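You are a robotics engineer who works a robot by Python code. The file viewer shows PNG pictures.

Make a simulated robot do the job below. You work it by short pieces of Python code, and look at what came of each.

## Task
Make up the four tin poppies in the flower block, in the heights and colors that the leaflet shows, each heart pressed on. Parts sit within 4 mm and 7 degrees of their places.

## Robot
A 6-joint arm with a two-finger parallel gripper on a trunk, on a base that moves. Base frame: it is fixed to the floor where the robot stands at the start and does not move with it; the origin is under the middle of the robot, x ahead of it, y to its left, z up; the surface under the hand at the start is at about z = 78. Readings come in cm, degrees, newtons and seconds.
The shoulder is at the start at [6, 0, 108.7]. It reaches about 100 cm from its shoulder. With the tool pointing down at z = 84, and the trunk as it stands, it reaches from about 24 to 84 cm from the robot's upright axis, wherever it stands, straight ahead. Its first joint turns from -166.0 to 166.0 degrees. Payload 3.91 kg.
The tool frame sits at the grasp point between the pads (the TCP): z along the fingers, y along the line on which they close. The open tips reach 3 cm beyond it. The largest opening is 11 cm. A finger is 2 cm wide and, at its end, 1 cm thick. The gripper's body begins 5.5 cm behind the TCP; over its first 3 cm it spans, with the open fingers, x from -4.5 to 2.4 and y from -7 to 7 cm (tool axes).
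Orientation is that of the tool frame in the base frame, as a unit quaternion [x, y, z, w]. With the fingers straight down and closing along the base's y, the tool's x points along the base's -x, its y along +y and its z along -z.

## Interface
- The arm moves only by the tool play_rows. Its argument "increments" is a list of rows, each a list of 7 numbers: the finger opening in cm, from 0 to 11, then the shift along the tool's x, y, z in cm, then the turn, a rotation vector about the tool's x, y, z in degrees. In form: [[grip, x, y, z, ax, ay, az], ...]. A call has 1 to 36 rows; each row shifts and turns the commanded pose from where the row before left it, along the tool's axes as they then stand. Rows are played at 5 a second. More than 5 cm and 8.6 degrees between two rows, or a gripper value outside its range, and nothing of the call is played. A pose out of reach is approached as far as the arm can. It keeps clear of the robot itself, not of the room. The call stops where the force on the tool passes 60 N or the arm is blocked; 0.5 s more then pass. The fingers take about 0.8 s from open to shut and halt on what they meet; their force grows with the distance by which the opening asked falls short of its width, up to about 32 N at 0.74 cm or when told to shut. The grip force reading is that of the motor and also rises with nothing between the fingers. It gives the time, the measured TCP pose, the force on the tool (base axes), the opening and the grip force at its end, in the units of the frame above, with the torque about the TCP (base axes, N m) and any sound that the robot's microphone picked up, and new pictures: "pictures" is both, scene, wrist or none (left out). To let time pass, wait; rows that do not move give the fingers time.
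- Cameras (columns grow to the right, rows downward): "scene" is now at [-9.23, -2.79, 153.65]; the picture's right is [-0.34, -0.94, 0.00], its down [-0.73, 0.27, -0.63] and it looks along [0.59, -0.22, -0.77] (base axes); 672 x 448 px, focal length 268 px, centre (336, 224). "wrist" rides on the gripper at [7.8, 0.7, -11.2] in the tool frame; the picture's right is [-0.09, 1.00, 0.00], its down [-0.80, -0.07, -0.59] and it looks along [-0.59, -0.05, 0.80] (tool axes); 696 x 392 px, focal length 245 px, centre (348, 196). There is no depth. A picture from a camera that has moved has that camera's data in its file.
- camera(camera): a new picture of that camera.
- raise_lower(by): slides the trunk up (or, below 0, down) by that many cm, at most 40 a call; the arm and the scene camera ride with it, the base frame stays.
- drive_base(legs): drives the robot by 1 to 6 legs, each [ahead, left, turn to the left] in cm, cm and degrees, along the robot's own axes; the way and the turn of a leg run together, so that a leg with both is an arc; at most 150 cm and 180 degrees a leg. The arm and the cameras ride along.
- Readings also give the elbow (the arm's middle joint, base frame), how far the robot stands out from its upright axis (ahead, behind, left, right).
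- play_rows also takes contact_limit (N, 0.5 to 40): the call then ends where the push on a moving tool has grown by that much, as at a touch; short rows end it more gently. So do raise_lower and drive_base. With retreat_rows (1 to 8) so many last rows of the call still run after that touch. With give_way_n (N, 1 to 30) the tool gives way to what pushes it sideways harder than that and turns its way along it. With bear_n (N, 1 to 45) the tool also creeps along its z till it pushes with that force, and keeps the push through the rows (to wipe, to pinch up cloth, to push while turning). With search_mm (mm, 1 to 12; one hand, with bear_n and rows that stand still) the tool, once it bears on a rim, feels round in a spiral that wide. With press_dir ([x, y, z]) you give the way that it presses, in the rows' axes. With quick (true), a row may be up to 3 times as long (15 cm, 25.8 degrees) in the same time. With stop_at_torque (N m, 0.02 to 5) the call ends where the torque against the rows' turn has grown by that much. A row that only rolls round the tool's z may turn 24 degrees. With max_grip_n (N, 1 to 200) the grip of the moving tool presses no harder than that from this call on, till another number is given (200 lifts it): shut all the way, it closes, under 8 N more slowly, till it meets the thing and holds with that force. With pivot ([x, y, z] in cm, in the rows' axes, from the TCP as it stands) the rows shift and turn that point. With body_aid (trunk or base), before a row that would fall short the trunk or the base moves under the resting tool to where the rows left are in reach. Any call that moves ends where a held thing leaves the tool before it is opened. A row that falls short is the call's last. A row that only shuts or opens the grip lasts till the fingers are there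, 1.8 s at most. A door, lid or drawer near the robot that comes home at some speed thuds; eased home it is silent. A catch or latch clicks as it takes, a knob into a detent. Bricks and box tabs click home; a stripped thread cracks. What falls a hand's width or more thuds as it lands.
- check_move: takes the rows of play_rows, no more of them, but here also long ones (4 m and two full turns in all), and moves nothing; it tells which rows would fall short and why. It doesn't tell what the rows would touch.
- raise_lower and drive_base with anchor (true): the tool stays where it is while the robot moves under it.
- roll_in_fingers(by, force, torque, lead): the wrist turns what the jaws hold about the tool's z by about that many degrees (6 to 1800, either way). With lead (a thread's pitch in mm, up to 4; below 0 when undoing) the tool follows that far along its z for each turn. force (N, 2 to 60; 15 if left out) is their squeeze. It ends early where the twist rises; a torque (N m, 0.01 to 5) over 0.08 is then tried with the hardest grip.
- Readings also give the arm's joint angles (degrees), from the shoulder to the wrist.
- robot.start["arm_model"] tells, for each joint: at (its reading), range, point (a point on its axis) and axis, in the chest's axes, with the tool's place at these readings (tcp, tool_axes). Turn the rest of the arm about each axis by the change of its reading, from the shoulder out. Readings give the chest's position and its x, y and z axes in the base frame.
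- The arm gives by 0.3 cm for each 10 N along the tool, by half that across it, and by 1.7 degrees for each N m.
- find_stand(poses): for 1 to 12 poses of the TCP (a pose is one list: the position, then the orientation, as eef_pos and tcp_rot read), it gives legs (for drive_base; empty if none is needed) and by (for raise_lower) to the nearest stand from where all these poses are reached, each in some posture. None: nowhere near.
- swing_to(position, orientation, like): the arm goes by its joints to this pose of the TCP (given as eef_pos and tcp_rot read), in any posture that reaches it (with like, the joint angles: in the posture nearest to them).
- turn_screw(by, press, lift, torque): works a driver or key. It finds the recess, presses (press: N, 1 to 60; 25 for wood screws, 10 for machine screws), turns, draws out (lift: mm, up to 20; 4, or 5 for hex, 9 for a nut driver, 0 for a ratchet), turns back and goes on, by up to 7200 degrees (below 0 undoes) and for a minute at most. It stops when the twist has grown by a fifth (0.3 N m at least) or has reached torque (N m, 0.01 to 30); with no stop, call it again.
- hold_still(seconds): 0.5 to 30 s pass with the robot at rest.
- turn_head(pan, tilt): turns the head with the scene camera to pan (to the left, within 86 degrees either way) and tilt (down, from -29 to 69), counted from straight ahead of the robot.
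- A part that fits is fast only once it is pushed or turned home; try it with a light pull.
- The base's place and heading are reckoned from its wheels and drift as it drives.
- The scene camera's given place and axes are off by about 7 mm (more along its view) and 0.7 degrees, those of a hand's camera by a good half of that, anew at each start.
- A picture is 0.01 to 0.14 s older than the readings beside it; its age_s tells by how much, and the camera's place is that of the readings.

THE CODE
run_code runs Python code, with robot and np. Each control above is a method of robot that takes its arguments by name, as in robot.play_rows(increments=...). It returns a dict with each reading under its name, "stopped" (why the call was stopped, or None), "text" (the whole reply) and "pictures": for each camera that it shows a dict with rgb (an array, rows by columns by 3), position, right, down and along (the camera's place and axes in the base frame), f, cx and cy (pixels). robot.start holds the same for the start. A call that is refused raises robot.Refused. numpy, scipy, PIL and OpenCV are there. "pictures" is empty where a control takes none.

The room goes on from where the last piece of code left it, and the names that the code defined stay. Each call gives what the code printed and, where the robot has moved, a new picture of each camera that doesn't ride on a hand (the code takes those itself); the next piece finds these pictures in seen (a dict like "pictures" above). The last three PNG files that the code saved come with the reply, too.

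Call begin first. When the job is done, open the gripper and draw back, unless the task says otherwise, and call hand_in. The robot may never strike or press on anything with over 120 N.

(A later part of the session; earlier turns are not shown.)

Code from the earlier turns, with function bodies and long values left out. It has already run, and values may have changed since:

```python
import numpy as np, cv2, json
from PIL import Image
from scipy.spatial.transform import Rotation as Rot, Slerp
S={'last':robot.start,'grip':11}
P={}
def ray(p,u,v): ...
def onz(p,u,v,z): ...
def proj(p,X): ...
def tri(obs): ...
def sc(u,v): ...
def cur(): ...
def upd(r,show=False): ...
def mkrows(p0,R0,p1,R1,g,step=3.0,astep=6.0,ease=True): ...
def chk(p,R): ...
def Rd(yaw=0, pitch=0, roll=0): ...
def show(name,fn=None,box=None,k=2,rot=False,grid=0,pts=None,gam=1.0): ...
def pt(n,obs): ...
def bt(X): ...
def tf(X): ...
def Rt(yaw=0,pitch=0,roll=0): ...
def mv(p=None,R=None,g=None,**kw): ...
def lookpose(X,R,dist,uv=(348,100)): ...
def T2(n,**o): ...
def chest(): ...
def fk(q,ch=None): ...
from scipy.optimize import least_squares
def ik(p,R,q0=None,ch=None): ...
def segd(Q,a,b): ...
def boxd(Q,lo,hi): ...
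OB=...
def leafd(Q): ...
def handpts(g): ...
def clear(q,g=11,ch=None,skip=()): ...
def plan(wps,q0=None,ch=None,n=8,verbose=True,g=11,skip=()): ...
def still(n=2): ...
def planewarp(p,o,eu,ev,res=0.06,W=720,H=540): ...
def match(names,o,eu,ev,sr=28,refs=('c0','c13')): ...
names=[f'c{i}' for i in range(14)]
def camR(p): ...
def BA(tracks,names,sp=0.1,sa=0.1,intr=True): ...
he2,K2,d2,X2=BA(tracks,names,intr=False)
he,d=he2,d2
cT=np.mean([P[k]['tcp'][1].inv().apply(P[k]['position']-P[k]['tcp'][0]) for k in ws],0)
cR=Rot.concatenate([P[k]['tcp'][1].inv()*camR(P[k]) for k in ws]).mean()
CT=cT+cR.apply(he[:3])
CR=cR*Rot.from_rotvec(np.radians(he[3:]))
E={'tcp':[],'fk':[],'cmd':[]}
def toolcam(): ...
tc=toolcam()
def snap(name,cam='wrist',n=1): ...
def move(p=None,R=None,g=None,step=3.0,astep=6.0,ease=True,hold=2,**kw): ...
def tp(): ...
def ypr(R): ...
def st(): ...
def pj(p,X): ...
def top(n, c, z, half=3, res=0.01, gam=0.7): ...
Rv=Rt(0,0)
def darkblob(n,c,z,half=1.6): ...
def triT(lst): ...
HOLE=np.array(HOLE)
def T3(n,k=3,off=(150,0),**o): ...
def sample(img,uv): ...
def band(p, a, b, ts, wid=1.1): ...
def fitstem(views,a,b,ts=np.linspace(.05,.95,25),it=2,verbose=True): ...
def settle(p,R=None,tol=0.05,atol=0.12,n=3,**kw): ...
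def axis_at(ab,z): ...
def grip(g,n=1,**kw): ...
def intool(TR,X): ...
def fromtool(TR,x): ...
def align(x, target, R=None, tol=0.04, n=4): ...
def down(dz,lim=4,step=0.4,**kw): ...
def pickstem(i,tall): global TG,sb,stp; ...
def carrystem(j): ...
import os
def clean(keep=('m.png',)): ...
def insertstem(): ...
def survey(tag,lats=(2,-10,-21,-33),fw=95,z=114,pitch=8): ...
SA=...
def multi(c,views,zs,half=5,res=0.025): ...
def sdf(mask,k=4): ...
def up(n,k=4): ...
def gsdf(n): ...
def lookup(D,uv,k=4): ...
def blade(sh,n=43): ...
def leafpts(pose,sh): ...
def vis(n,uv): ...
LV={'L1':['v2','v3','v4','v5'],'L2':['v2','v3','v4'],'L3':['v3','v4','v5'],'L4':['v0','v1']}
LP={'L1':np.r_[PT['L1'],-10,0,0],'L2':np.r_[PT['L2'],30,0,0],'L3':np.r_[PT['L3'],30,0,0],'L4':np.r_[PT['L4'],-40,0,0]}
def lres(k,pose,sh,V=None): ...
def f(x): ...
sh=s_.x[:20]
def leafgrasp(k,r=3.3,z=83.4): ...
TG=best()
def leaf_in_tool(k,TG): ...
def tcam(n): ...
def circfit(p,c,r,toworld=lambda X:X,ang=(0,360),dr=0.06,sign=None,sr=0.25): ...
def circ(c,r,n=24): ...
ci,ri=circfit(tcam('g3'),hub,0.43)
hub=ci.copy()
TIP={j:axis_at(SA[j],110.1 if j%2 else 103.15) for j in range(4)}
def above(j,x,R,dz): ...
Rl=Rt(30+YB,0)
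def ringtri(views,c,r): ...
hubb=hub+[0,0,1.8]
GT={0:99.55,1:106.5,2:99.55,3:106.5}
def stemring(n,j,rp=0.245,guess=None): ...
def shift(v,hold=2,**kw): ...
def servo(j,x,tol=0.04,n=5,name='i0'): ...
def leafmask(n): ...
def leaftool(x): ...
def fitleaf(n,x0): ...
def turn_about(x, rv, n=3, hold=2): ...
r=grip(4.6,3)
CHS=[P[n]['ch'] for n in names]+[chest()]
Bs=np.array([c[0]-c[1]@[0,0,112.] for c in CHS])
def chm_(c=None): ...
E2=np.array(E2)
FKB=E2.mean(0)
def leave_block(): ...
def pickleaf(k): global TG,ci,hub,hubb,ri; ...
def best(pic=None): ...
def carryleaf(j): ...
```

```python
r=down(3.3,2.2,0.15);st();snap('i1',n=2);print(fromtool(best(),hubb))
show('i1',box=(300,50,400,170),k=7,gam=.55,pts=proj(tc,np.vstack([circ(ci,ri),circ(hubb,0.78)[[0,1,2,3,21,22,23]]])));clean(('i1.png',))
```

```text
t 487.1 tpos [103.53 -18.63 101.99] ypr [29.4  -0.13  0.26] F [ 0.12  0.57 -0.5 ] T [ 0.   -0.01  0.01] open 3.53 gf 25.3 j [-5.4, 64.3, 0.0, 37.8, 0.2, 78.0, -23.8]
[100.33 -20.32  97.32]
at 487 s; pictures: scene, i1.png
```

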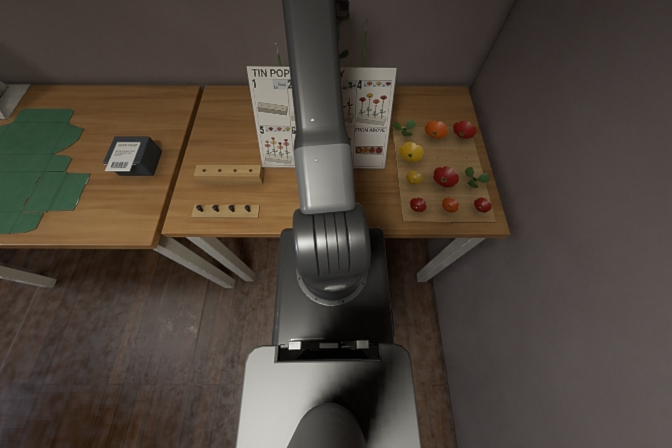

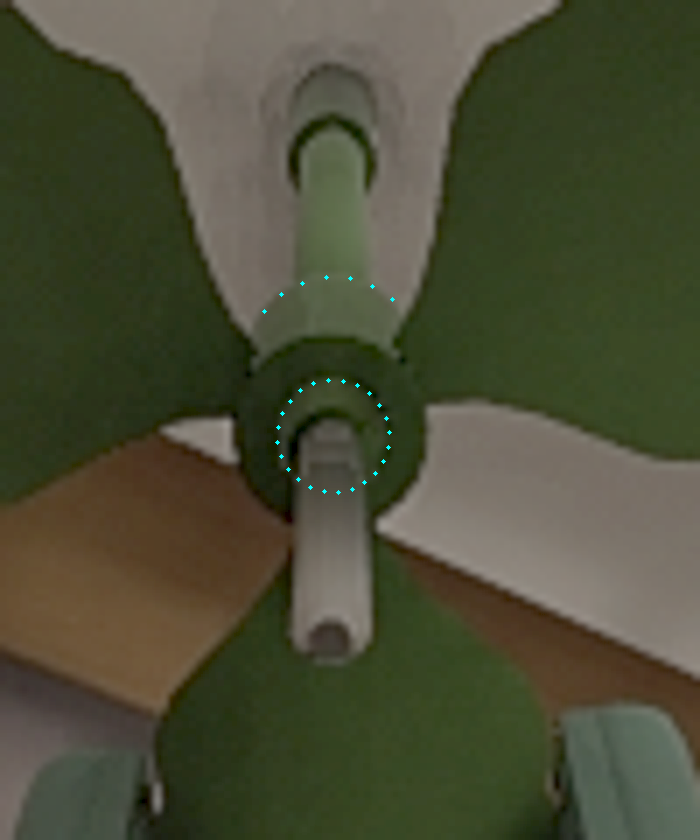

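```python
r=down(3.5,2.5,0.3);st();snap('i1')
if not r['stopped']:r=down(3.4,2.5,0.25);st()
snap('i2');print(fromtool(best(),hubb))
show('i2',k=2,gam=.55);clean(('i2.png',))
```

```text
t 489.9 tpos [103.48 -18.61  98.49] ypr [29.39 -0.13  0.26] F [-0.47 -0.16 -0.4 ] T [ 0.02 -0.02  0.  ] open 3.53 gf 25.6 j [-5.4, 66.4, 0.0, 39.3, 0.2, 74.4, -23.8]
t 493.1 tpos [103.54 -18.64  95.13] ypr [29.39 -0.13  0.26] F [ 0.76 -0.06  0.3 ] T [ 0.02 -0.03 -0.01] open 3.53 gf 25.6 j [-5.4, 68.8, 0.0, 40.0, 0.2, 71.3, -23.8]
[100.33 -20.32  90.46]
at 493 s; pictures: scene, i2.png
```

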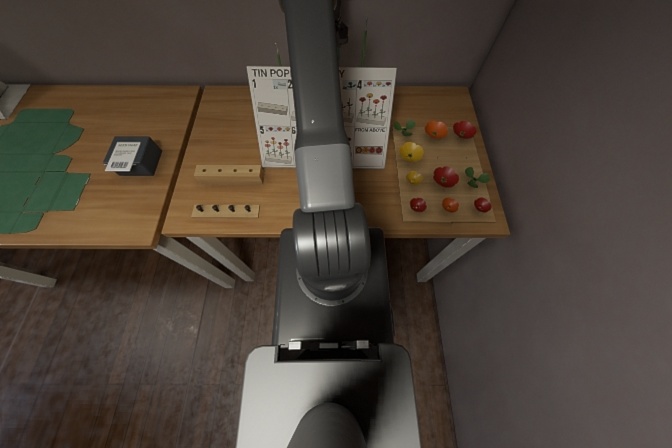

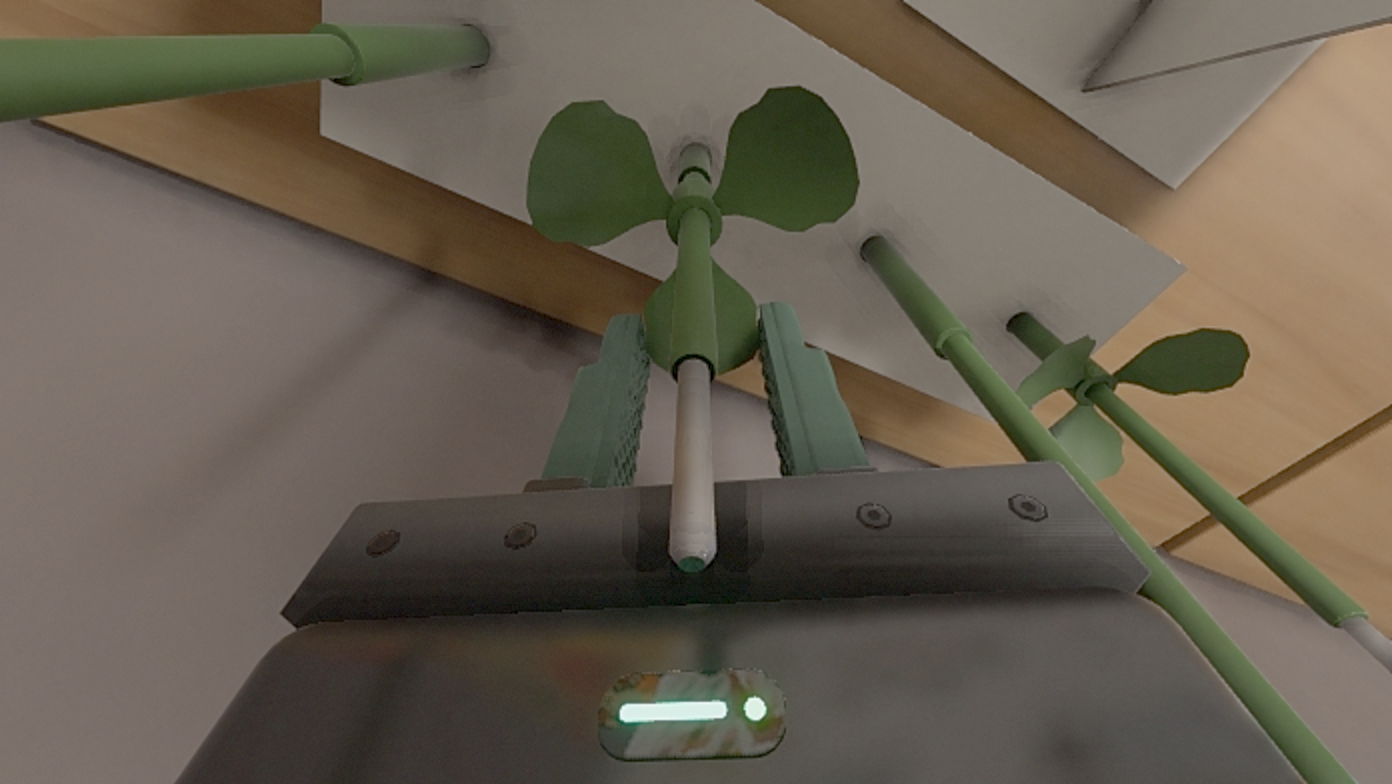

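```python
def releaseleaf():
    grip(4.6,3);still(3);st();snap('i1',n=2)
    p=tp();down(-(115.5-p[2])/2,5,0.8);down(-(115.5-p[2])/2,5,0.8);st();snap('i2',n=2)
    Image.fromarray(np.hstack([show('i1',box=(260,20,440,250),k=3,gam=0.55),show('i2',box=(200,20,500,250),k=3,gam=0.55)])).save('m2.png')
releaseleaf();leave_block()
clean_=clean
def clean(keep=('m.png','m2.png')):clean_(keep)
print(pickleaf('L3'))
```

```text
t 494.8 tpos [103.42 -18.61  95.23] ypr [29.39 -0.13  0.26] F [-0.61  0.53  0.5 ] T [-0.03  0.02  0.02] open 4.64 gf 0.1 j [-5.4, 68.6, 0.0, 40.3, 0.2, 71.2, -23.8]
t 503.8 tpos [103.55 -18.75 115.43] ypr [29.37 -0.12  0.27] F [ 0.18  0.7  -0.8 ] T [-0.01 -0.03  0.03] open 4.64 gf 0.0 j [-5.3, 59.4, 0.0, 25.9, 0.2, 94.8, -23.8]
[ 80. -48. 119.] err 0.00 dq 4 q [ 25.  35.  64.   0.  81. -24.] clear 8.4 stems
[ 68.98 -64.08 111.5 ] err 0.00 dq 6 q [ 45.  41.  66.   0.  73. -74.] clear 4.1 rwall
[ 68.98 -64.08  93.5 ] err 0.00 dq 3 q [ 45.  55.  73.   0.  51. -74.] clear 4.1 rwall
[ 68.98 -64.08  87.5 ] err 0.00 dq 1 q [ 45.  61.  73.   0.  45. -74.] clear 4.1 rwall
[ 68.98 -64.08  83.5 ] err 0.00 dq 1 q [ 45.  66.  72.   0.  42. -74.] clear 4.1 rwall
refit [ 65.8  -65.95  29.24] [ 65.85 -65.84  80.5   29.38   0.     0.  ]
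t 526.1 tpos [ 68.9  -64.08  83.49] ypr [28.87 -0.33  0.32] F [-0.34 -0.54  0.4 ] T [-0.03  0.01 -0.01] open 3.51 gf 25.0 j [44.5, 65.6, 0.0, 72.6, -0.4, 42.1, -72.8]
[ 3.6  -0.16  2.93] [ 3.58 -0.01  2.93] 0.4383759984122654
True
at 530 s; pictures: scene, m2.png, m.png
```

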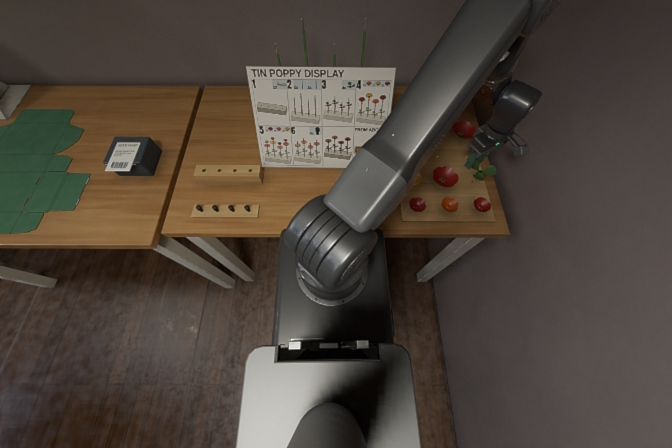

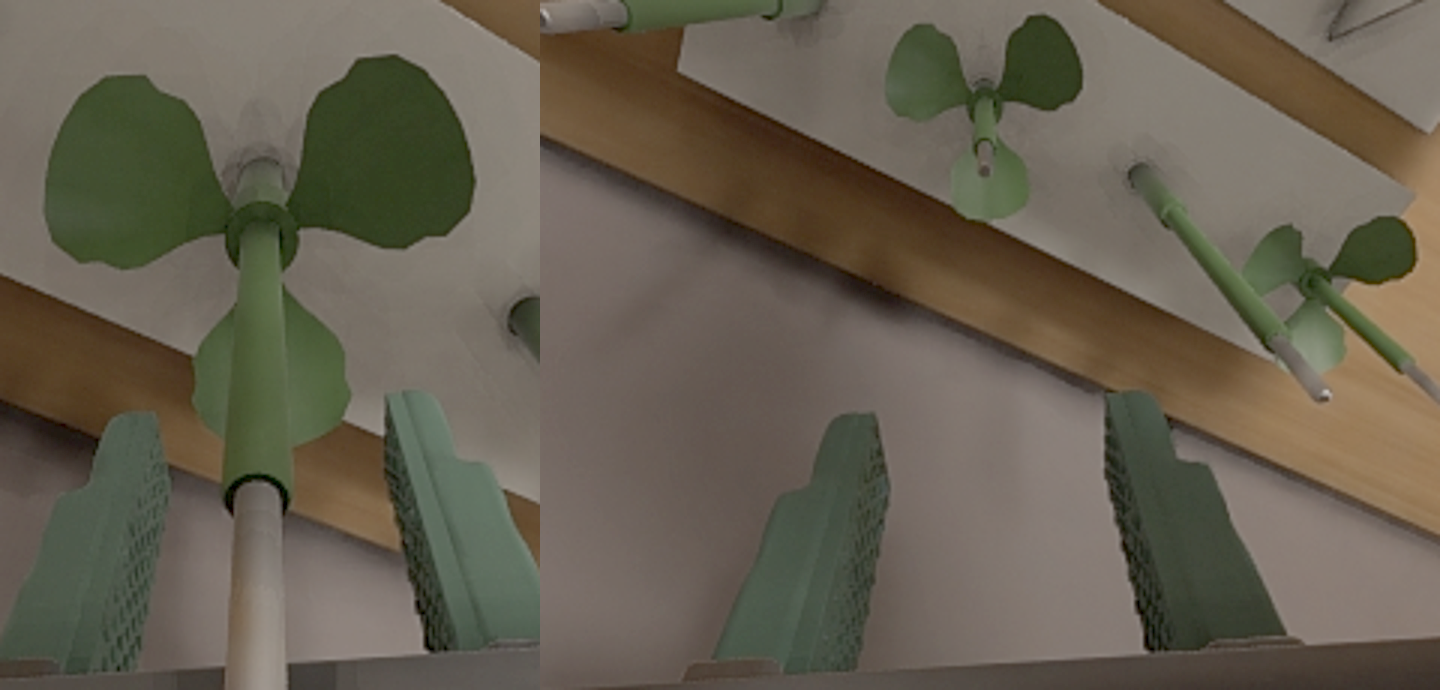

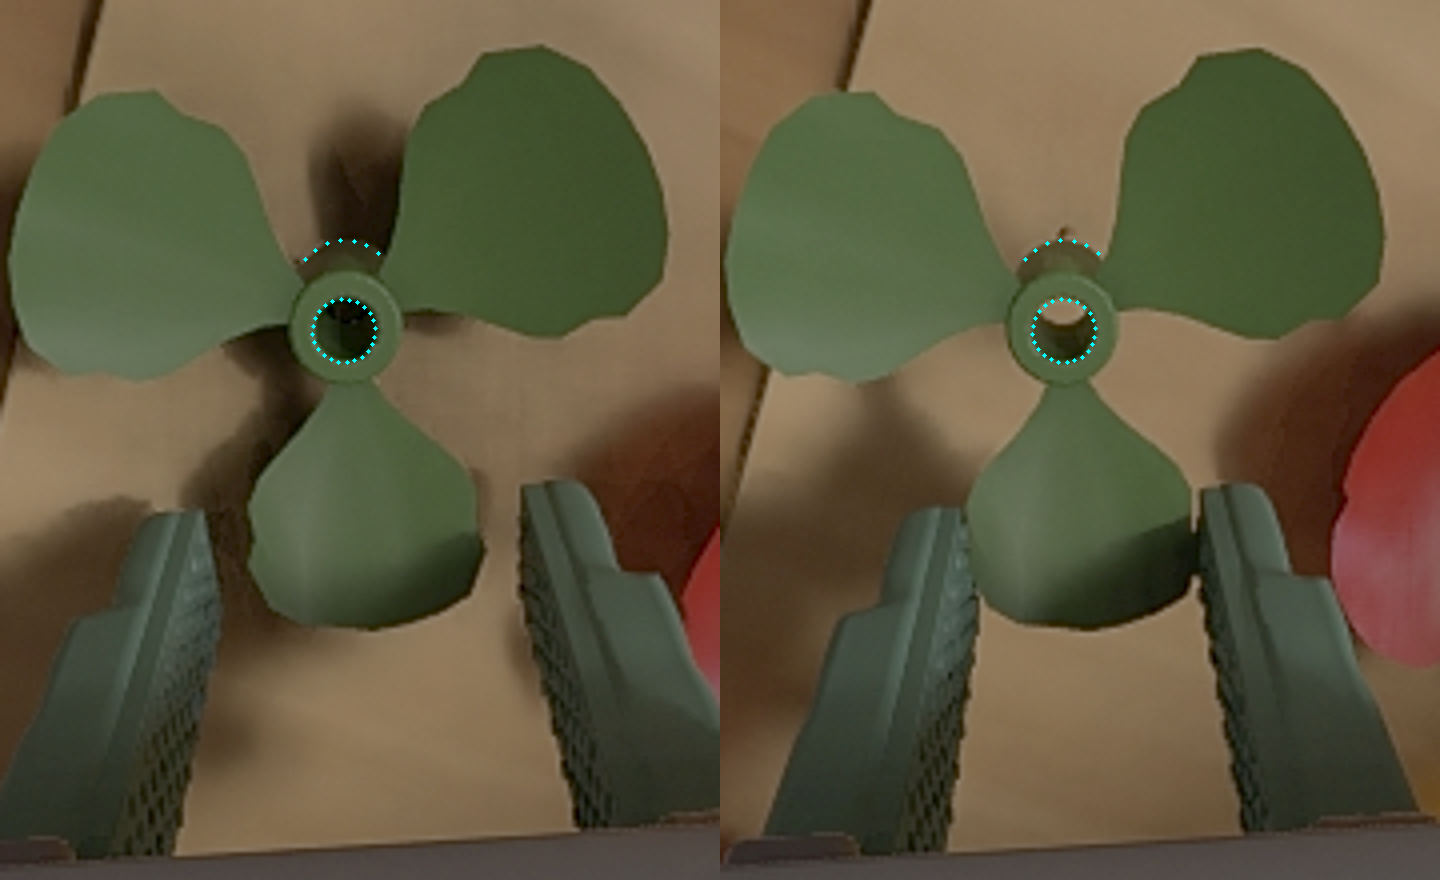

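```python
os.remove('m2.png')
for j in(1,3):SA[j][0][0]+=0.08;SA[j][1][0]+=0.1;TIP[j][0]+=0.1
carryleaf(1)
```

```text
[ 68.86 -64.23 113.  ] err 0.00 dq 4 q [ 44.  40.  65.  -0.  75. -73.] clear 3.9 rwall
[ 80. -48. 122.] err 0.00 dq 4 q [ 24.  34.  61.  -0.  85. -39.] clear 6.0 rwall
[ 93.    -9.55 122.  ] err 0.00 dq 5 q [-15.  42.  47.  -0.  90. -14.] clear 9.5 stems
[103.41  -9.55 117.  ] err 0.00 dq 5 q [-13.  61.  21.  -0.  98. -16.] clear 3.7 backwall
[103.41  -9.55 116.83] err 0.00 dq 0 q [-13.  61.  21.  -0.  98. -16.] clear 3.7 backwall
align err [0.06 0.05 0.15]
t 544.5 tpos [103.37  -9.6  116.66] ypr [29.48 -0.3   0.08] F [-1.18  0.97 -0.5 ] T [ 0.02  0.02 -0.03] open 3.51 gf 25.7 j [-12.7, 60.3, 0.0, 22.2, 0.0, 97.7, -16.5]
servo err [0.1  0.08] stem at [100.32 -11.29 106.5 ]
servo err [ 0.08 -0.  ] stem at [100.3  -11.34 106.5 ]
servo err [-0.07 -0.02] stem at [100.35 -11.31 106.5 ]
servo err [ 0.03 -0.02] stem at [100.29 -11.33 106.5 ]
t 550.4 tpos [103.45  -9.57 112.43] ypr [29.48 -0.23  0.05] F [0.06 0.44 0.2 ] T [-0.01 -0.01 -0.02] open 3.51 gf 25.0 j [-12.7, 61.0, 0.0, 27.5, 0.0, 91.6, -16.5]
[100.31 -11.35 107.72]
at 550 s; pictures: scene, m.png
```

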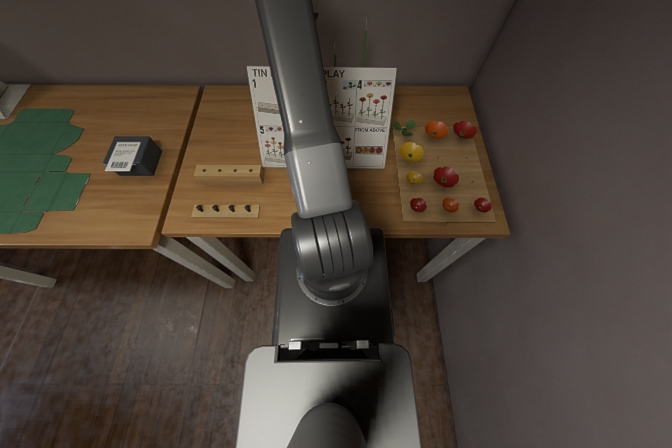

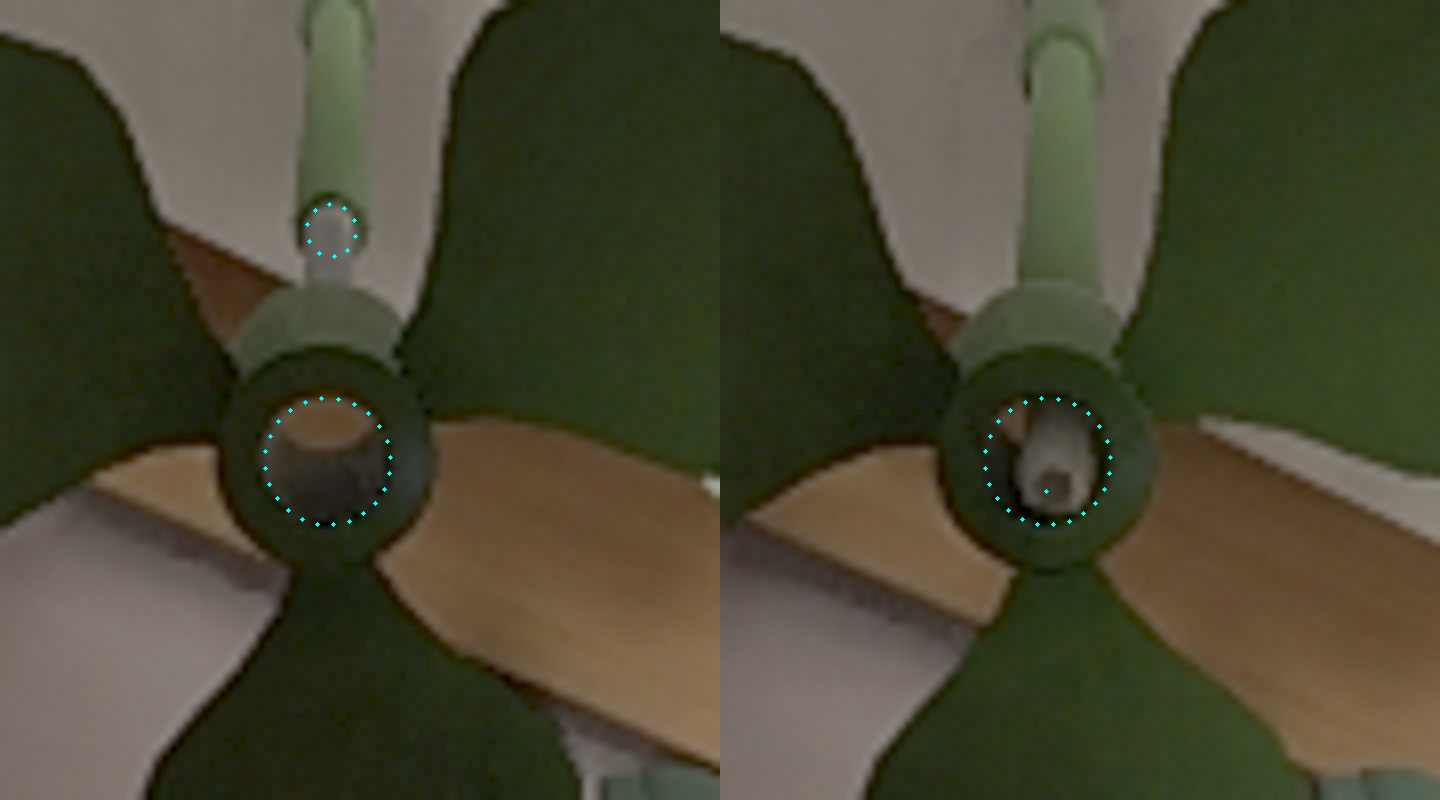

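```python
shift(tf(best()[1].apply([0,0.05,0])))
def lowerleaf(j):
    r=down(3.3,2.2,0.15);st()
    if r['stopped'] or S['last']['force'][2]>1.8:return False
    r=down(tp()[2]-(TIP[j][2]-8.3),2.5,0.25);st();print(fromtool(best(),hubb))
    return not r['stopped']
if lowerleaf(1):
    releaseleaf();leave_block();print(pickleaf('L4'))
else:
    snap('i1');show('i1',box=(300,50,400,170),k=7,gam=.55,pts=proj(tc,circ(ci,ri)))
```

```text
t 555.8 tpos [103.42  -9.45 109.  ] ypr [29.48 -0.33  0.08] F [-0.25  0.12  0.7 ] T [ 0.02  0.02 -0.02] open 3.51 gf 25.4 j [-12.8, 62.0, 0.0, 31.0, 0.0, 87.2, -16.4]
t 561.9 tpos [103.38  -9.44 101.77] ypr [29.48 -0.31  0.08] F [-0.12 -0.57 -0.4 ] T [-0.03 -0.03  0.01] open 3.51 gf 25.6 j [-12.8, 65.3, 0.0, 36.1, 0.0, 78.8, -16.4]
[100.25 -11.22  97.06]
t 563.8 tpos [103.39  -9.51 101.79] ypr [29.46 -0.08  0.54] F [ 1.01 -0.18 -0.8 ] T [ 0.    0.02 -0.01] open 4.65 gf 0.0 j [-12.6, 65.3, 0.0, 36.0, 0.5, 78.8, -16.7]
t 570.1 tpos [103.33  -9.31 115.55] ypr [29.5  -0.06  0.54] F [-0.23  0.98 -0.9 ] T [ 0.02  0.01 -0.03] open 4.65 gf 0.0 j [-12.8, 60.4, 0.0, 23.7, 0.5, 96.0, -16.4]
[ 80. -48. 119.] err 0.00 dq 6 q [ 25.  35.  64.   0.  81. -25.] clear 9.0 stems
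[ 89.73 -48.15 111.5 ] err 0.00 dq 7 q [21. 50. 51.  0. 79. 30.] clear 9.2 leaflet
[ 89.73 -48.15  93.5 ] err 0.00 dq 3 q [21. 62. 59.  0. 59. 30.] clear 1.8 leaflet
[ 89.73 -48.15  87.5 ] err 0.00 dq 1 q [21. 67. 59.  0. 54. 30.] clear 1.0 leaflet
[ 89.73 -48.15  83.5 ] err 0.00 dq 1 q [21. 71. 58.  0. 51. 30.] clear 1.1 leaflet
False
at 573 s; pictures: scene, i1.png, i2.png, m2.png
```

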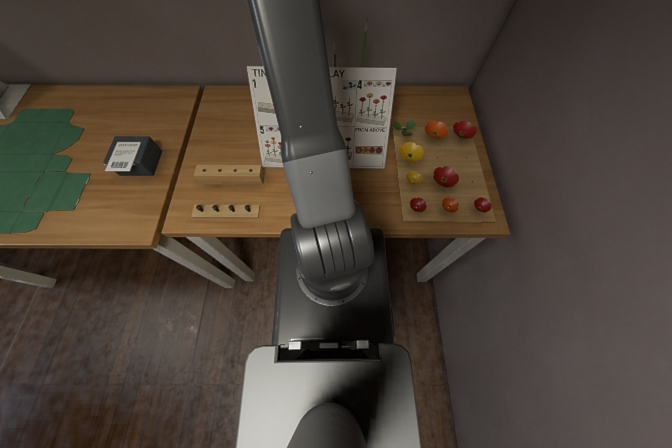

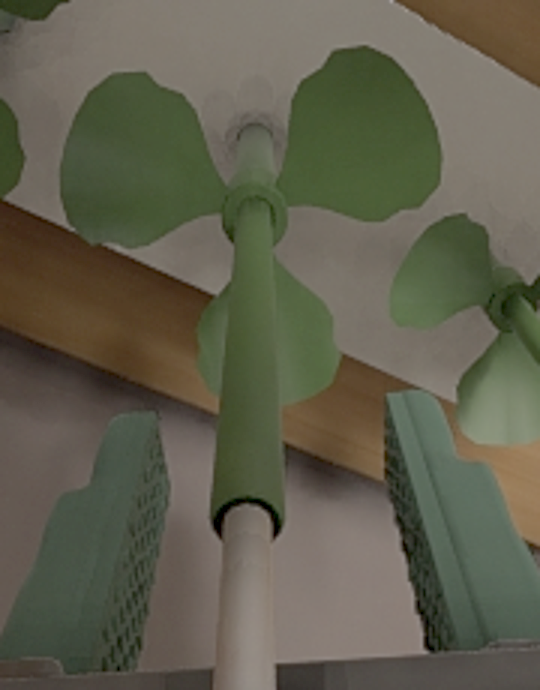

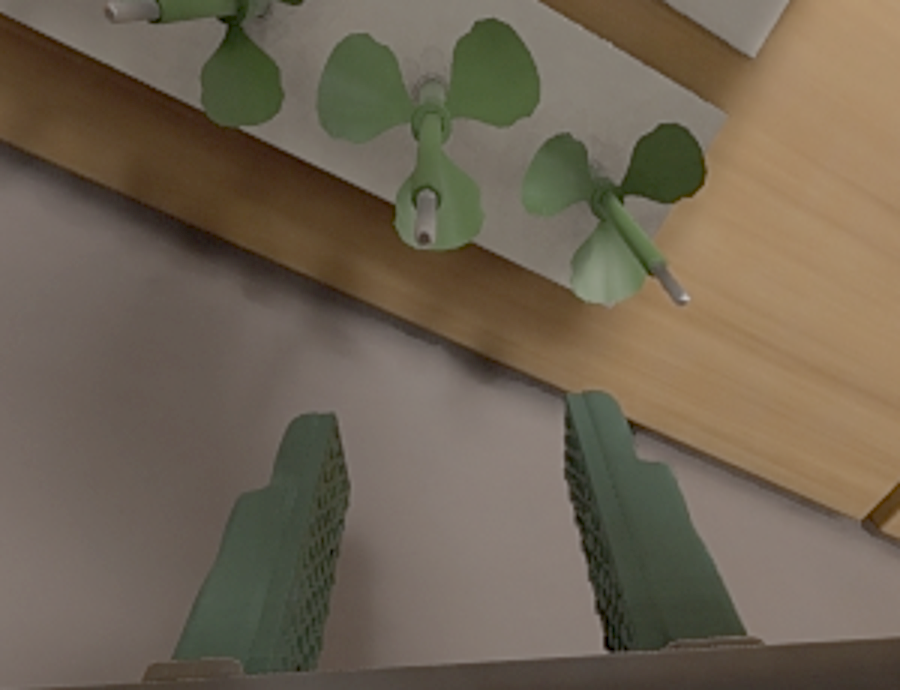

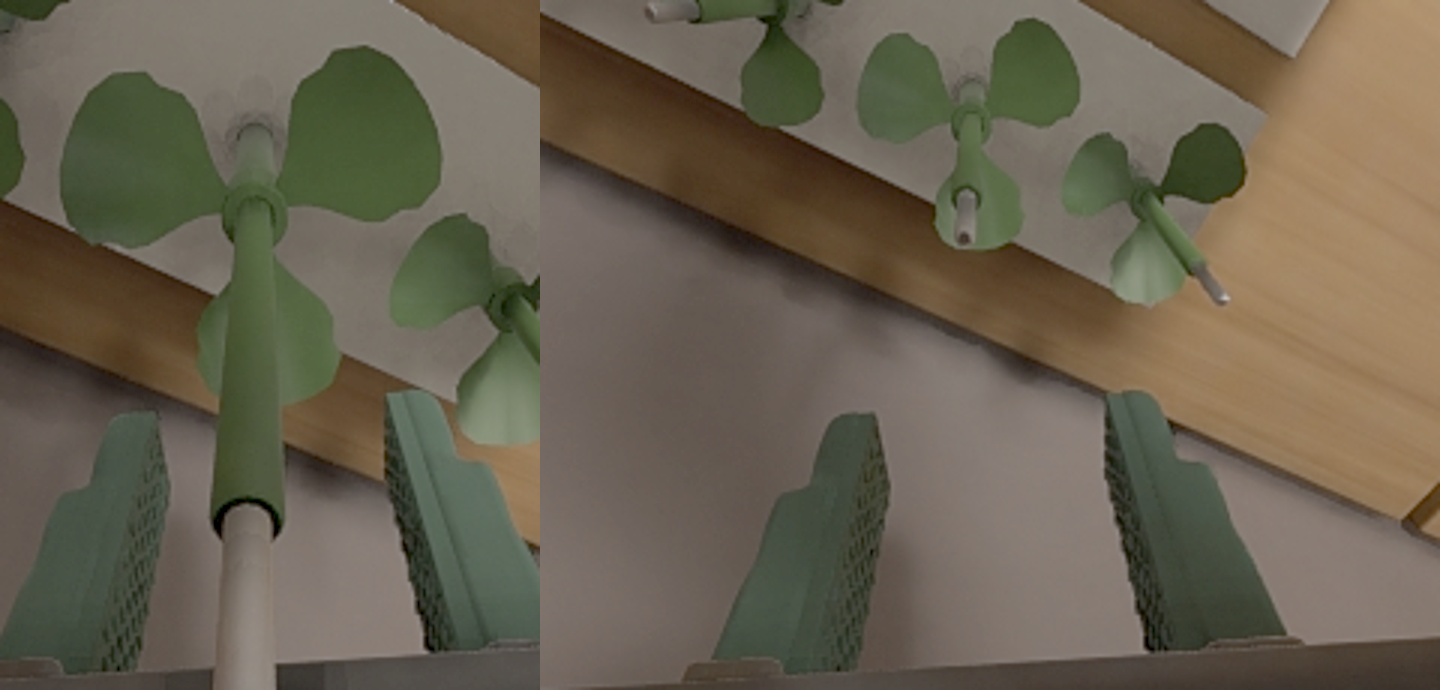

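```python
clean_(())
mv([72,-19.3,122],Rv)
res=[]
for y in(0,60,90,120,140,160,0,-60,-90,-120,-140):
    mv([72,-19.3,122],Rt(y,0),astep=8)
    l=S['last'];bx,by,bh=l['robot x, y, heading'];fwd=np.array([np.cos(np.radians(bh)),np.sin(np.radians(bh)),0]);T,R=best()
    print(y,R.inv().apply(fwd),round(l['stands out'][0]-(T-[bx,by,0])@fwd,2))
    if y==-90:
        upd(robot.turn_head(pan=0,tilt=30));snap('hs','scene',n=2);upd(robot.turn_head(pan=0,tilt=55))
mv([72,-19.3,122],Rt(-50,0),astep=8)
print(T3('stand corner',off=(130,0),v1=(1059,328),v2=(1164,517)))
print(tf(onz(P['v3'],130+1285/3,292/3,78.3)))
```

```text
0 [-1.    0.01  0.  ] 4.52
60 [-0.5  -0.87 -0.  ] 6.12
90 [-0.01 -1.   -0.  ] 5.78
120 [ 0.49 -0.87  0.  ] 6.1
140 [ 0.76 -0.65 -0.  ] 8.14
160 [ 0.94 -0.34  0.01] 9.69
0 [-1.    0.   -0.01] 4.59
-60 [-0.49  0.87 -0.  ] 6.13
-90 [0.01 1.   0.  ] 5.67
-120 [ 0.5   0.86 -0.  ] 7.01
-140 [0.77 0.64 0.  ] 9.1
stand corner [ 91.05 -37.41  78.1 ] [ 0.2 -0.1 -0.2  0.1]
[ 91.05 -37.41  78.1 ]
[ 71.83 -37.04  78.3 ]
at 607 s; pictures: scene
```

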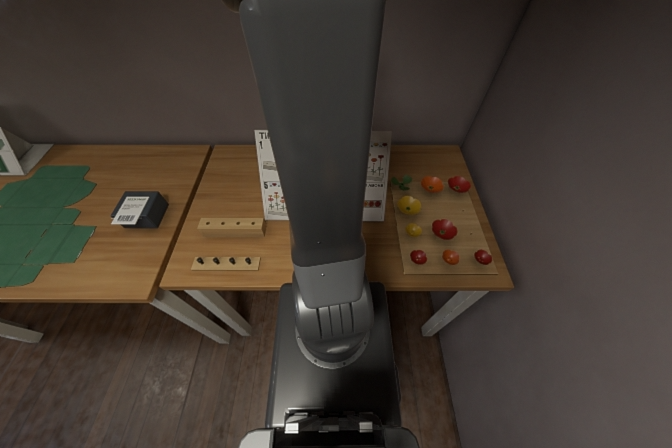

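```python
def handpts(g):
    L=[]
    for s_ in(-1,1):
        for x in(-1,1):
            for z in(3,0,-3):L+=[[x,s_*g/2,z,0],[x,s_*(g/2+(1 if z==3 else 1.7)),z,0]]
    w_=max(5.8,g/2+1.5)
    for x in(-3,-1,2.4):
        for y in(-w_,-3,0,3,w_):
            for z in(-5.5,-8.5):L.append([x,y,z,0])
    L+=[[x,y,z,0] for x in(6,9.9) for y in(-1.5,2.55) for z in(-9,-11.5,-14)]+[[-4.5,y,z,0] for y in(-4,0,4) for z in(-5.5,-8.5)]+[[0,0,-12,5],[0,0,-17,5]]
    return np.array(L,float)
def clear(q,g=11,ch=None,skip=()):
    p,R,J,A=fk(q,ch);H=handpts(g);Q=tf(p+R.apply(H[:,:3]));rad=H[:,3];J=tf(J)
    L=[J[5]+(J[4]-J[5])*t for t in np.linspace(0,1,5)]+[J[3]]+[J[1]+(J[3]-J[1])*t for t in(.5,.75)]
    Q=np.vstack([Q,L]);rad=np.r_[rad,[5.8]*5,9,7,7]
    return min((float((f(Q)-rad).min()),k) for k,f in OB.items() if k not in skip)
print(pickleaf('L4'))
```

```text
[ 80. -48. 119.] err 0.00 dq 12 q [ 25.  35.  64.  -0.  81. -24.] clear 14.1 leaflet
[ 89.73 -48.15 111.5 ] err 0.00 dq 7 q [21. 50. 51. -0. 79. 30.] clear 9.2 leaflet
[ 89.73 -48.15  93.5 ] err 0.00 dq 3 q [21. 62. 58. -0. 60. 30.] clear 1.5 leaflet
[ 89.73 -48.15  87.5 ] err 0.00 dq 1 q [21. 67. 58. -0. 54. 30.] clear 1.4 leaflet
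[ 89.73 -48.15  83.5 ] err 0.00 dq 1 q [21. 71. 57. -0. 51. 30.] clear 1.4 leaflet
False
at 607 s; pictures: none, as the robot has not moved
```

```python
def pickleaf2(k):
    global hub,hubb,ci,ri,TG
    g0,Rg=leafgrasp(k,3.6,83.5)
    mv([80,-48,119],Rt(-50,0),g=4.8);mv(g0+[0,0,28],Rg);mv(g0+[0,0,16],Rg)
    r=mv(g0+[0,0,4],Rg,step=0.6,contact_limit=3)
    if r['stopped']:st();return False
    snap('g0',n=2)
    LV[k]=['g0'];x=least_squares(lambda x:lres(k,np.r_[x[:2],80.5,x[2],0,0],sh),LP[k][[0,1,3]],loss='soft_l1',f_scale=0.5).x;print('refit',x,LP[k])
    LP[k][[0,1,3]]=x;g0,Rg=leafgrasp(k,3.6,83.5)
    r=mv(g0,Rg,step=0.6,contact_limit=3)
    if r['stopped']:st();return False
    settle(g0,Rg,tol=0.07,atol=0.3,n=2);snap('g1',n=2)
    grip(4.0);grip(0,3,max_grip_n=12);grip(0,3,max_grip_n=28);st();snap('g2',n=2);TG=best()
    if not 3.3<S['last']['opening']<3.8:return False
    r=down(-1.0,4,0.2)
    if r['stopped']:return False
    r=down(-3.0,4,0.4);snap('g3',n=2)
    h0=intool(TG,np.r_[LP[k][:2],80.58]);ci,ri=circfit(tcam('g3'),h0,0.44);hub=ci.copy();hubb=hub+[0,0,1.8];print(h0,ci,ri)
    Image.fromarray(np.hstack([show(n,box=(260,30,440,250),k=4,gam=0.65,pts=proj(tc,np.vstack([circ(ci,ri),circ(hubb,0.78)[[0,1,2,3,21,22,23]]]))) for n in('g1','g3')])).save('m.png');clean()
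    return True
print(pickleaf2('L4'))
```

```text
refit [ 87.45 -45.41 -50.57] [ 87.45 -45.37  80.5  -50.63   0.     0.  ]
t 626.7 tpos [ 89.69 -48.16  83.44] ypr [-50.63  -0.21   0.32] F [-0.46 -1.43  0.2 ] T [-0.02  0.   -0.04] open 3.57 gf 25.4 j [21.3, 70.9, 0.0, 58.3, 0.5, 50.7, 29.3]
[ 3.53 -0.01  2.88] [ 3.65 -0.01  2.88] 0.43780662587173647
True
at 630 s; pictures: scene, m.png
```

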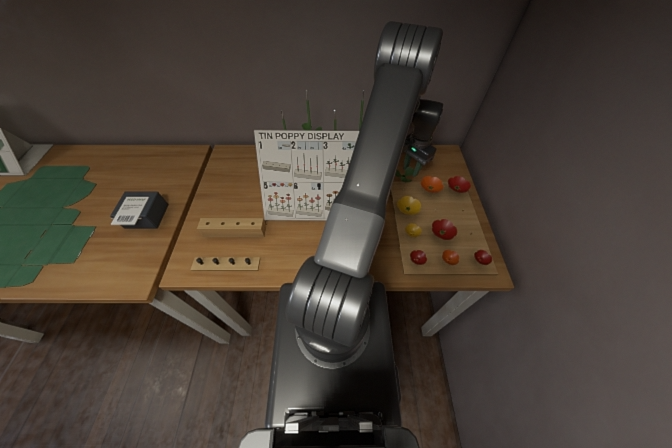

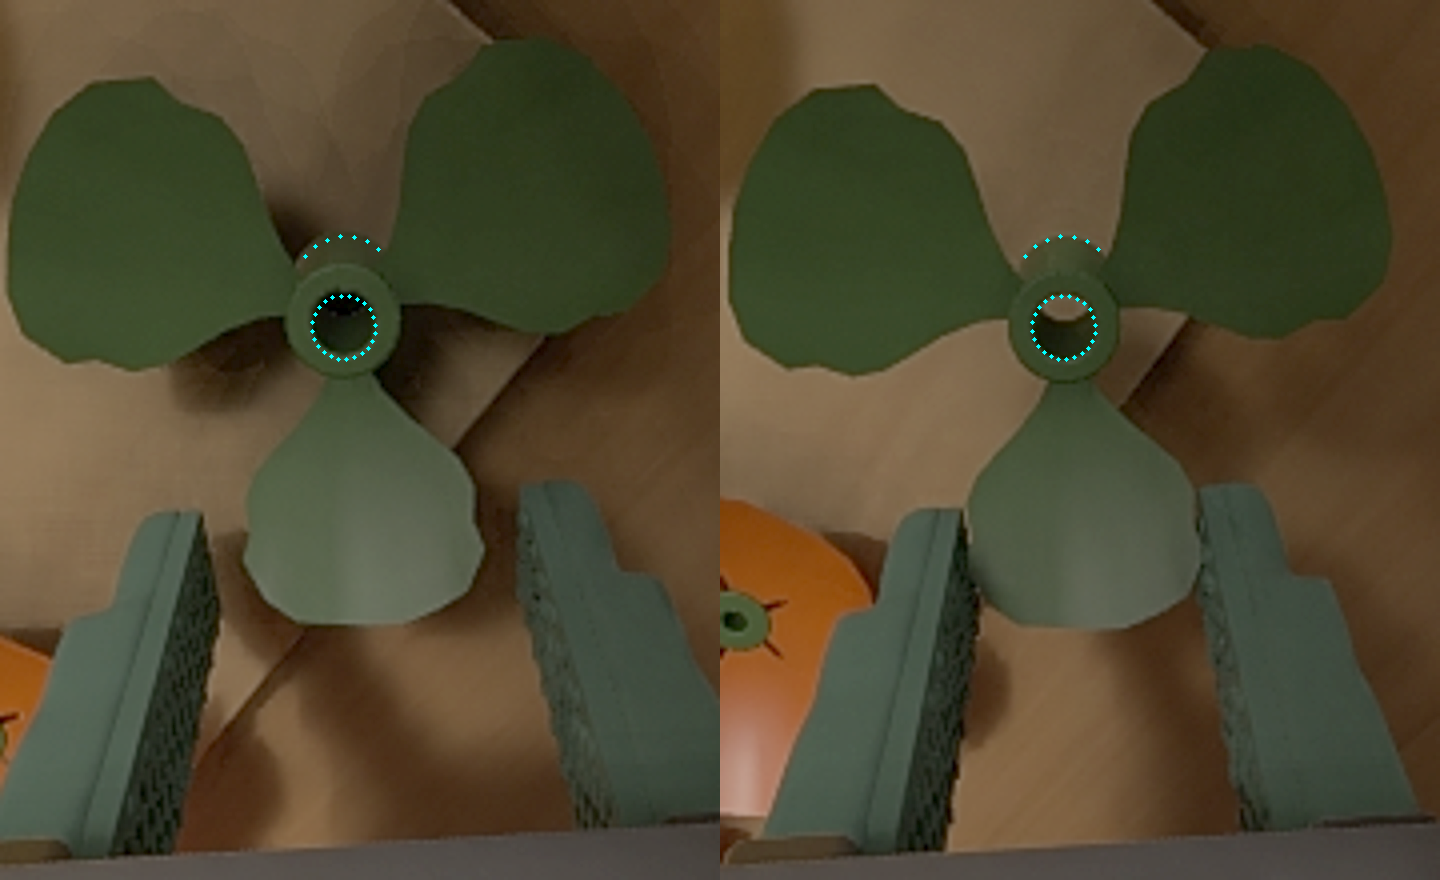

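```python
down(-13,4,0.8);st()
carryleaf(3)
```

```text
t 635.7 tpos [ 89.76 -48.22 100.34] ypr [-50.6   -0.11   0.37] F [ 0.2  -0.88 -0.3 ] T [ 0.02  0.04 -0.01] open 3.57 gf 25.3 j [21.3, 56.0, 0.0, 57.8, 0.4, 66.0, 29.4]
[ 89.76 -48.22 113.  ] err 0.00 dq 2 q [21. 49. 50.  0. 81. 30.] clear 6.8 leaflet
[ 80. -48. 122.] err 0.00 dq 9 q [ 25.  34.  61.  -0.  85. -39.] clear 10.4 leaflet
[ 93.   -27.41 122.  ] err 0.00 dq 3 q [  2.  41.  48.  -0.  90. -31.] clear 9.4 stems
[103.29 -27.41 117.  ] err 0.00 dq 4 q [  2.  60.  23.  -0.  97. -31.] clear 4.2 stems
[103.29 -27.41 116.78] err 0.00 dq 0 q [  2.  60.  23.  -0.  97. -31.] clear 4.1 stems
align err [-0.01 -0.01  0.01]
t 648.8 tpos [103.28 -27.43 116.78] ypr [29.54  0.24  0.31] F [ 0.13 -0.69 -0.9 ] T [ 0.02 -0.02 -0.02] open 3.57 gf 25.8 j [1.7, 59.5, 0.0, 23.5, 0.4, 96.8, -30.9]
servo err [-0.02 -0.17] stem at [100.11 -29.38 106.5 ]
servo err [0.06 0.03] stem at [100.13 -29.37 106.5 ]
servo err [-0.01  0.08] stem at [100.09 -29.32 106.5 ]
servo err [-0.03 -0.02] stem at [100.07 -29.32 106.5 ]
t 654.2 tpos [103.32 -27.4  112.43] ypr [29.59  0.24  0.31] F [ 0.41  0.04 -0.4 ] T [-0.02 -0.03  0.  ] open 3.57 gf 25.5 j [1.7, 60.2, 0.0, 29.0, 0.4, 90.6, -31.0]
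[100.15 -29.17 107.73]
at 654 s; pictures: scene, m.png
```

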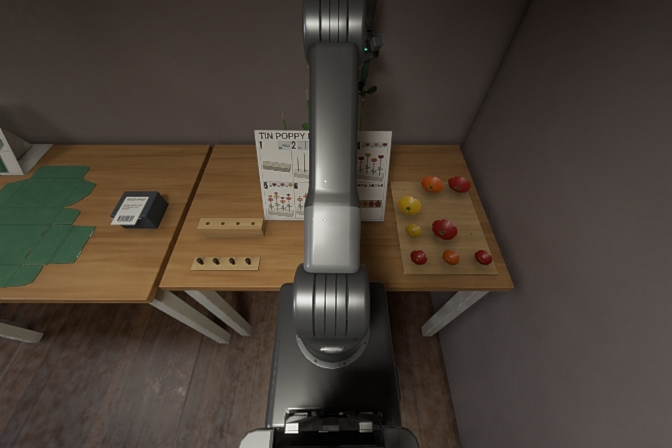

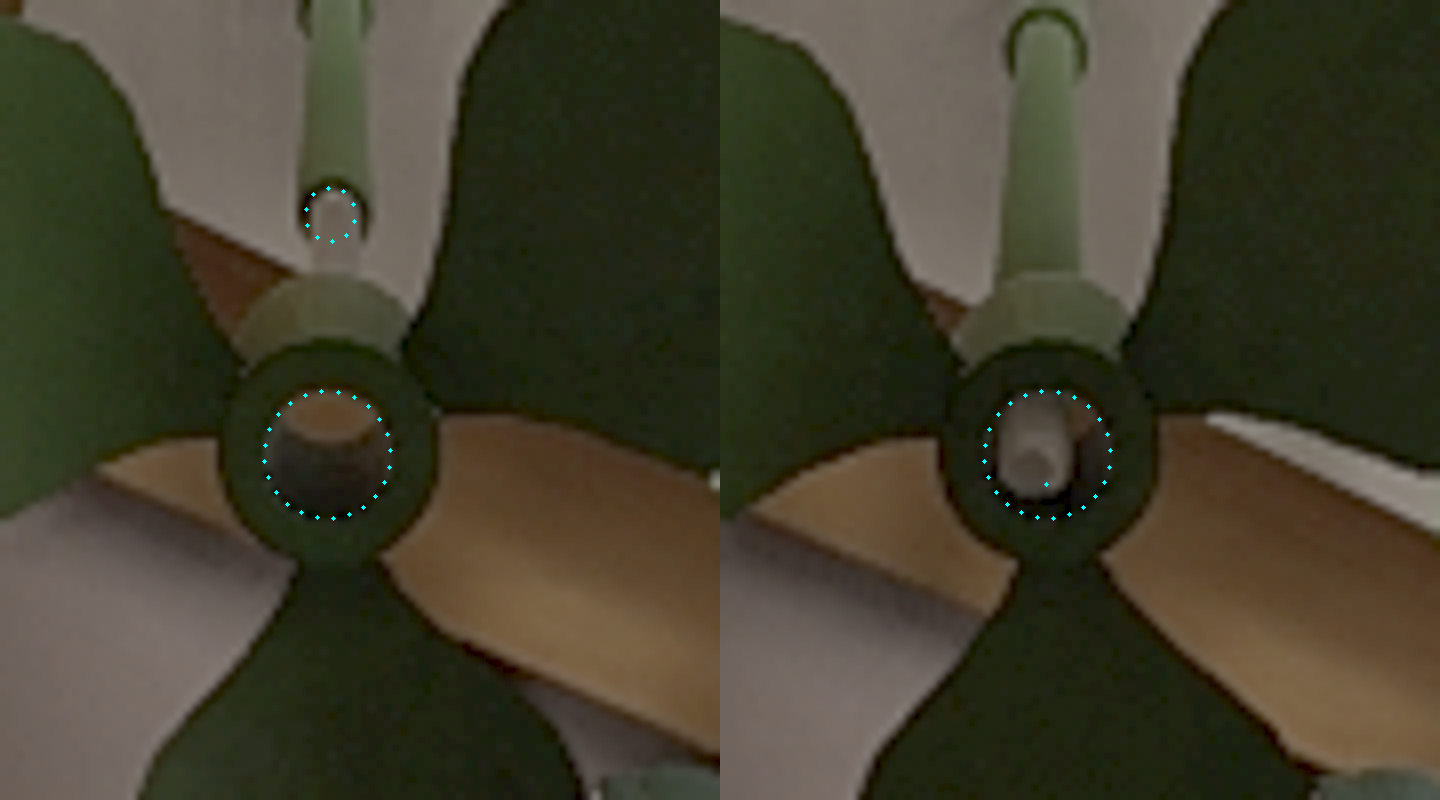

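```python
shift(tf(best()[1].apply([0.13,-0.085,0]))*[1,1,0]);snap('i1',n=2);print(fromtool(best(),hubb))
zt=intool(best(),TIP[3])[2]
show('i1',box=(325,90,370,135),k=14,gam=.55,pts=proj(tc,np.vstack([circ(ci,ri),[[ci[0],ci[1],zt]]])));clean_(('i1.png',))
```

```text
[100.03 -29.3  107.72]
at 655 s; pictures: scene, i1.png
```

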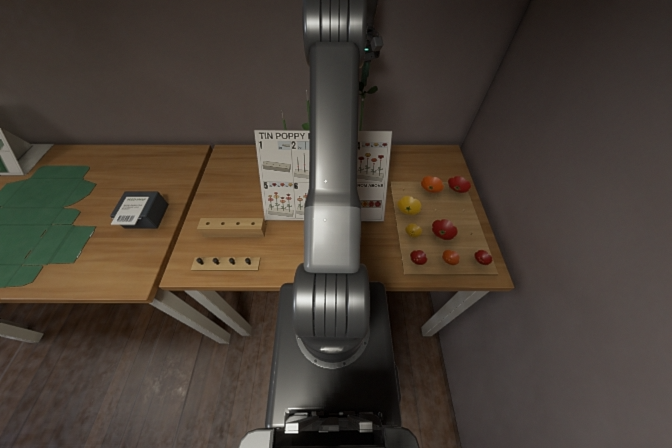

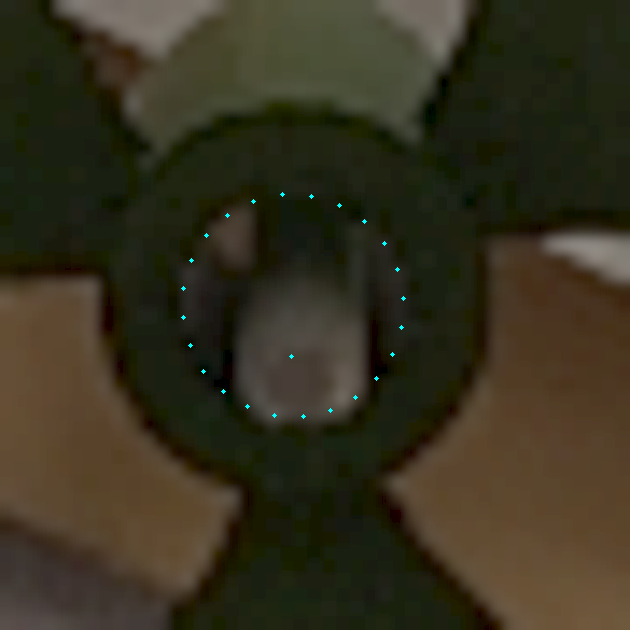

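```python
shift(tf(best()[1].apply([-0.04,0.02,0]))*[1,1,0])
if lowerleaf(3):
    releaseleaf();survey('u',lats=(-33,-21,-10,2))
    show('u1',gam=0.6,box=(50,0,650,260),k=2.4);clean_(('u1.png','m2.png'))
    for j,h in enumerate(HOLE):
        a,b=axis_at(SA[j],(96.5 if j%2 else 92.5)),axis_at(SA[j],GT[j])
        for n in('u0','u1','u2','u3'):
            uv=pj(P[n],b)
        print(j,triT([(n,fromtool((P[n]['T'],P[n]['R']),stemring(n,j)[0])) for n in ('u0','u1','u2','u3') if abs(tf(P[n]['T'])[1]-h[1])<14 and vis(n,pj(P[n],b)[None])[0]]*1)[0] if sum(abs(tf(P[n]['T'])[1]-h[1])<14 and vis(n,pj(P[n],b)[None])[0] for n in ('u0','u1','u2','u3'))>1 else None)
else:
    snap('i1');show('i1',box=(300,50,400,170),k=7,gam=.55,pts=proj(tc,circ(ci,ri)))
```

```text
STOPPED: stopped in row 12: the force on the tool changed by as much as was asked; the commanded pose now lies on the row's line, as far along as the tool got
t 658.5 tpos [103.23 -27.54 110.88] ypr [29.58  0.18  0.36] F [-0.    0.32 -0.9 ] T [-0.02  0.   -0.01] open 3.57 gf 25.5 j [1.8, 60.5, 0.0, 30.9, 0.4, 88.5, -31.1]
at 659 s; pictures: scene, i1.png
```

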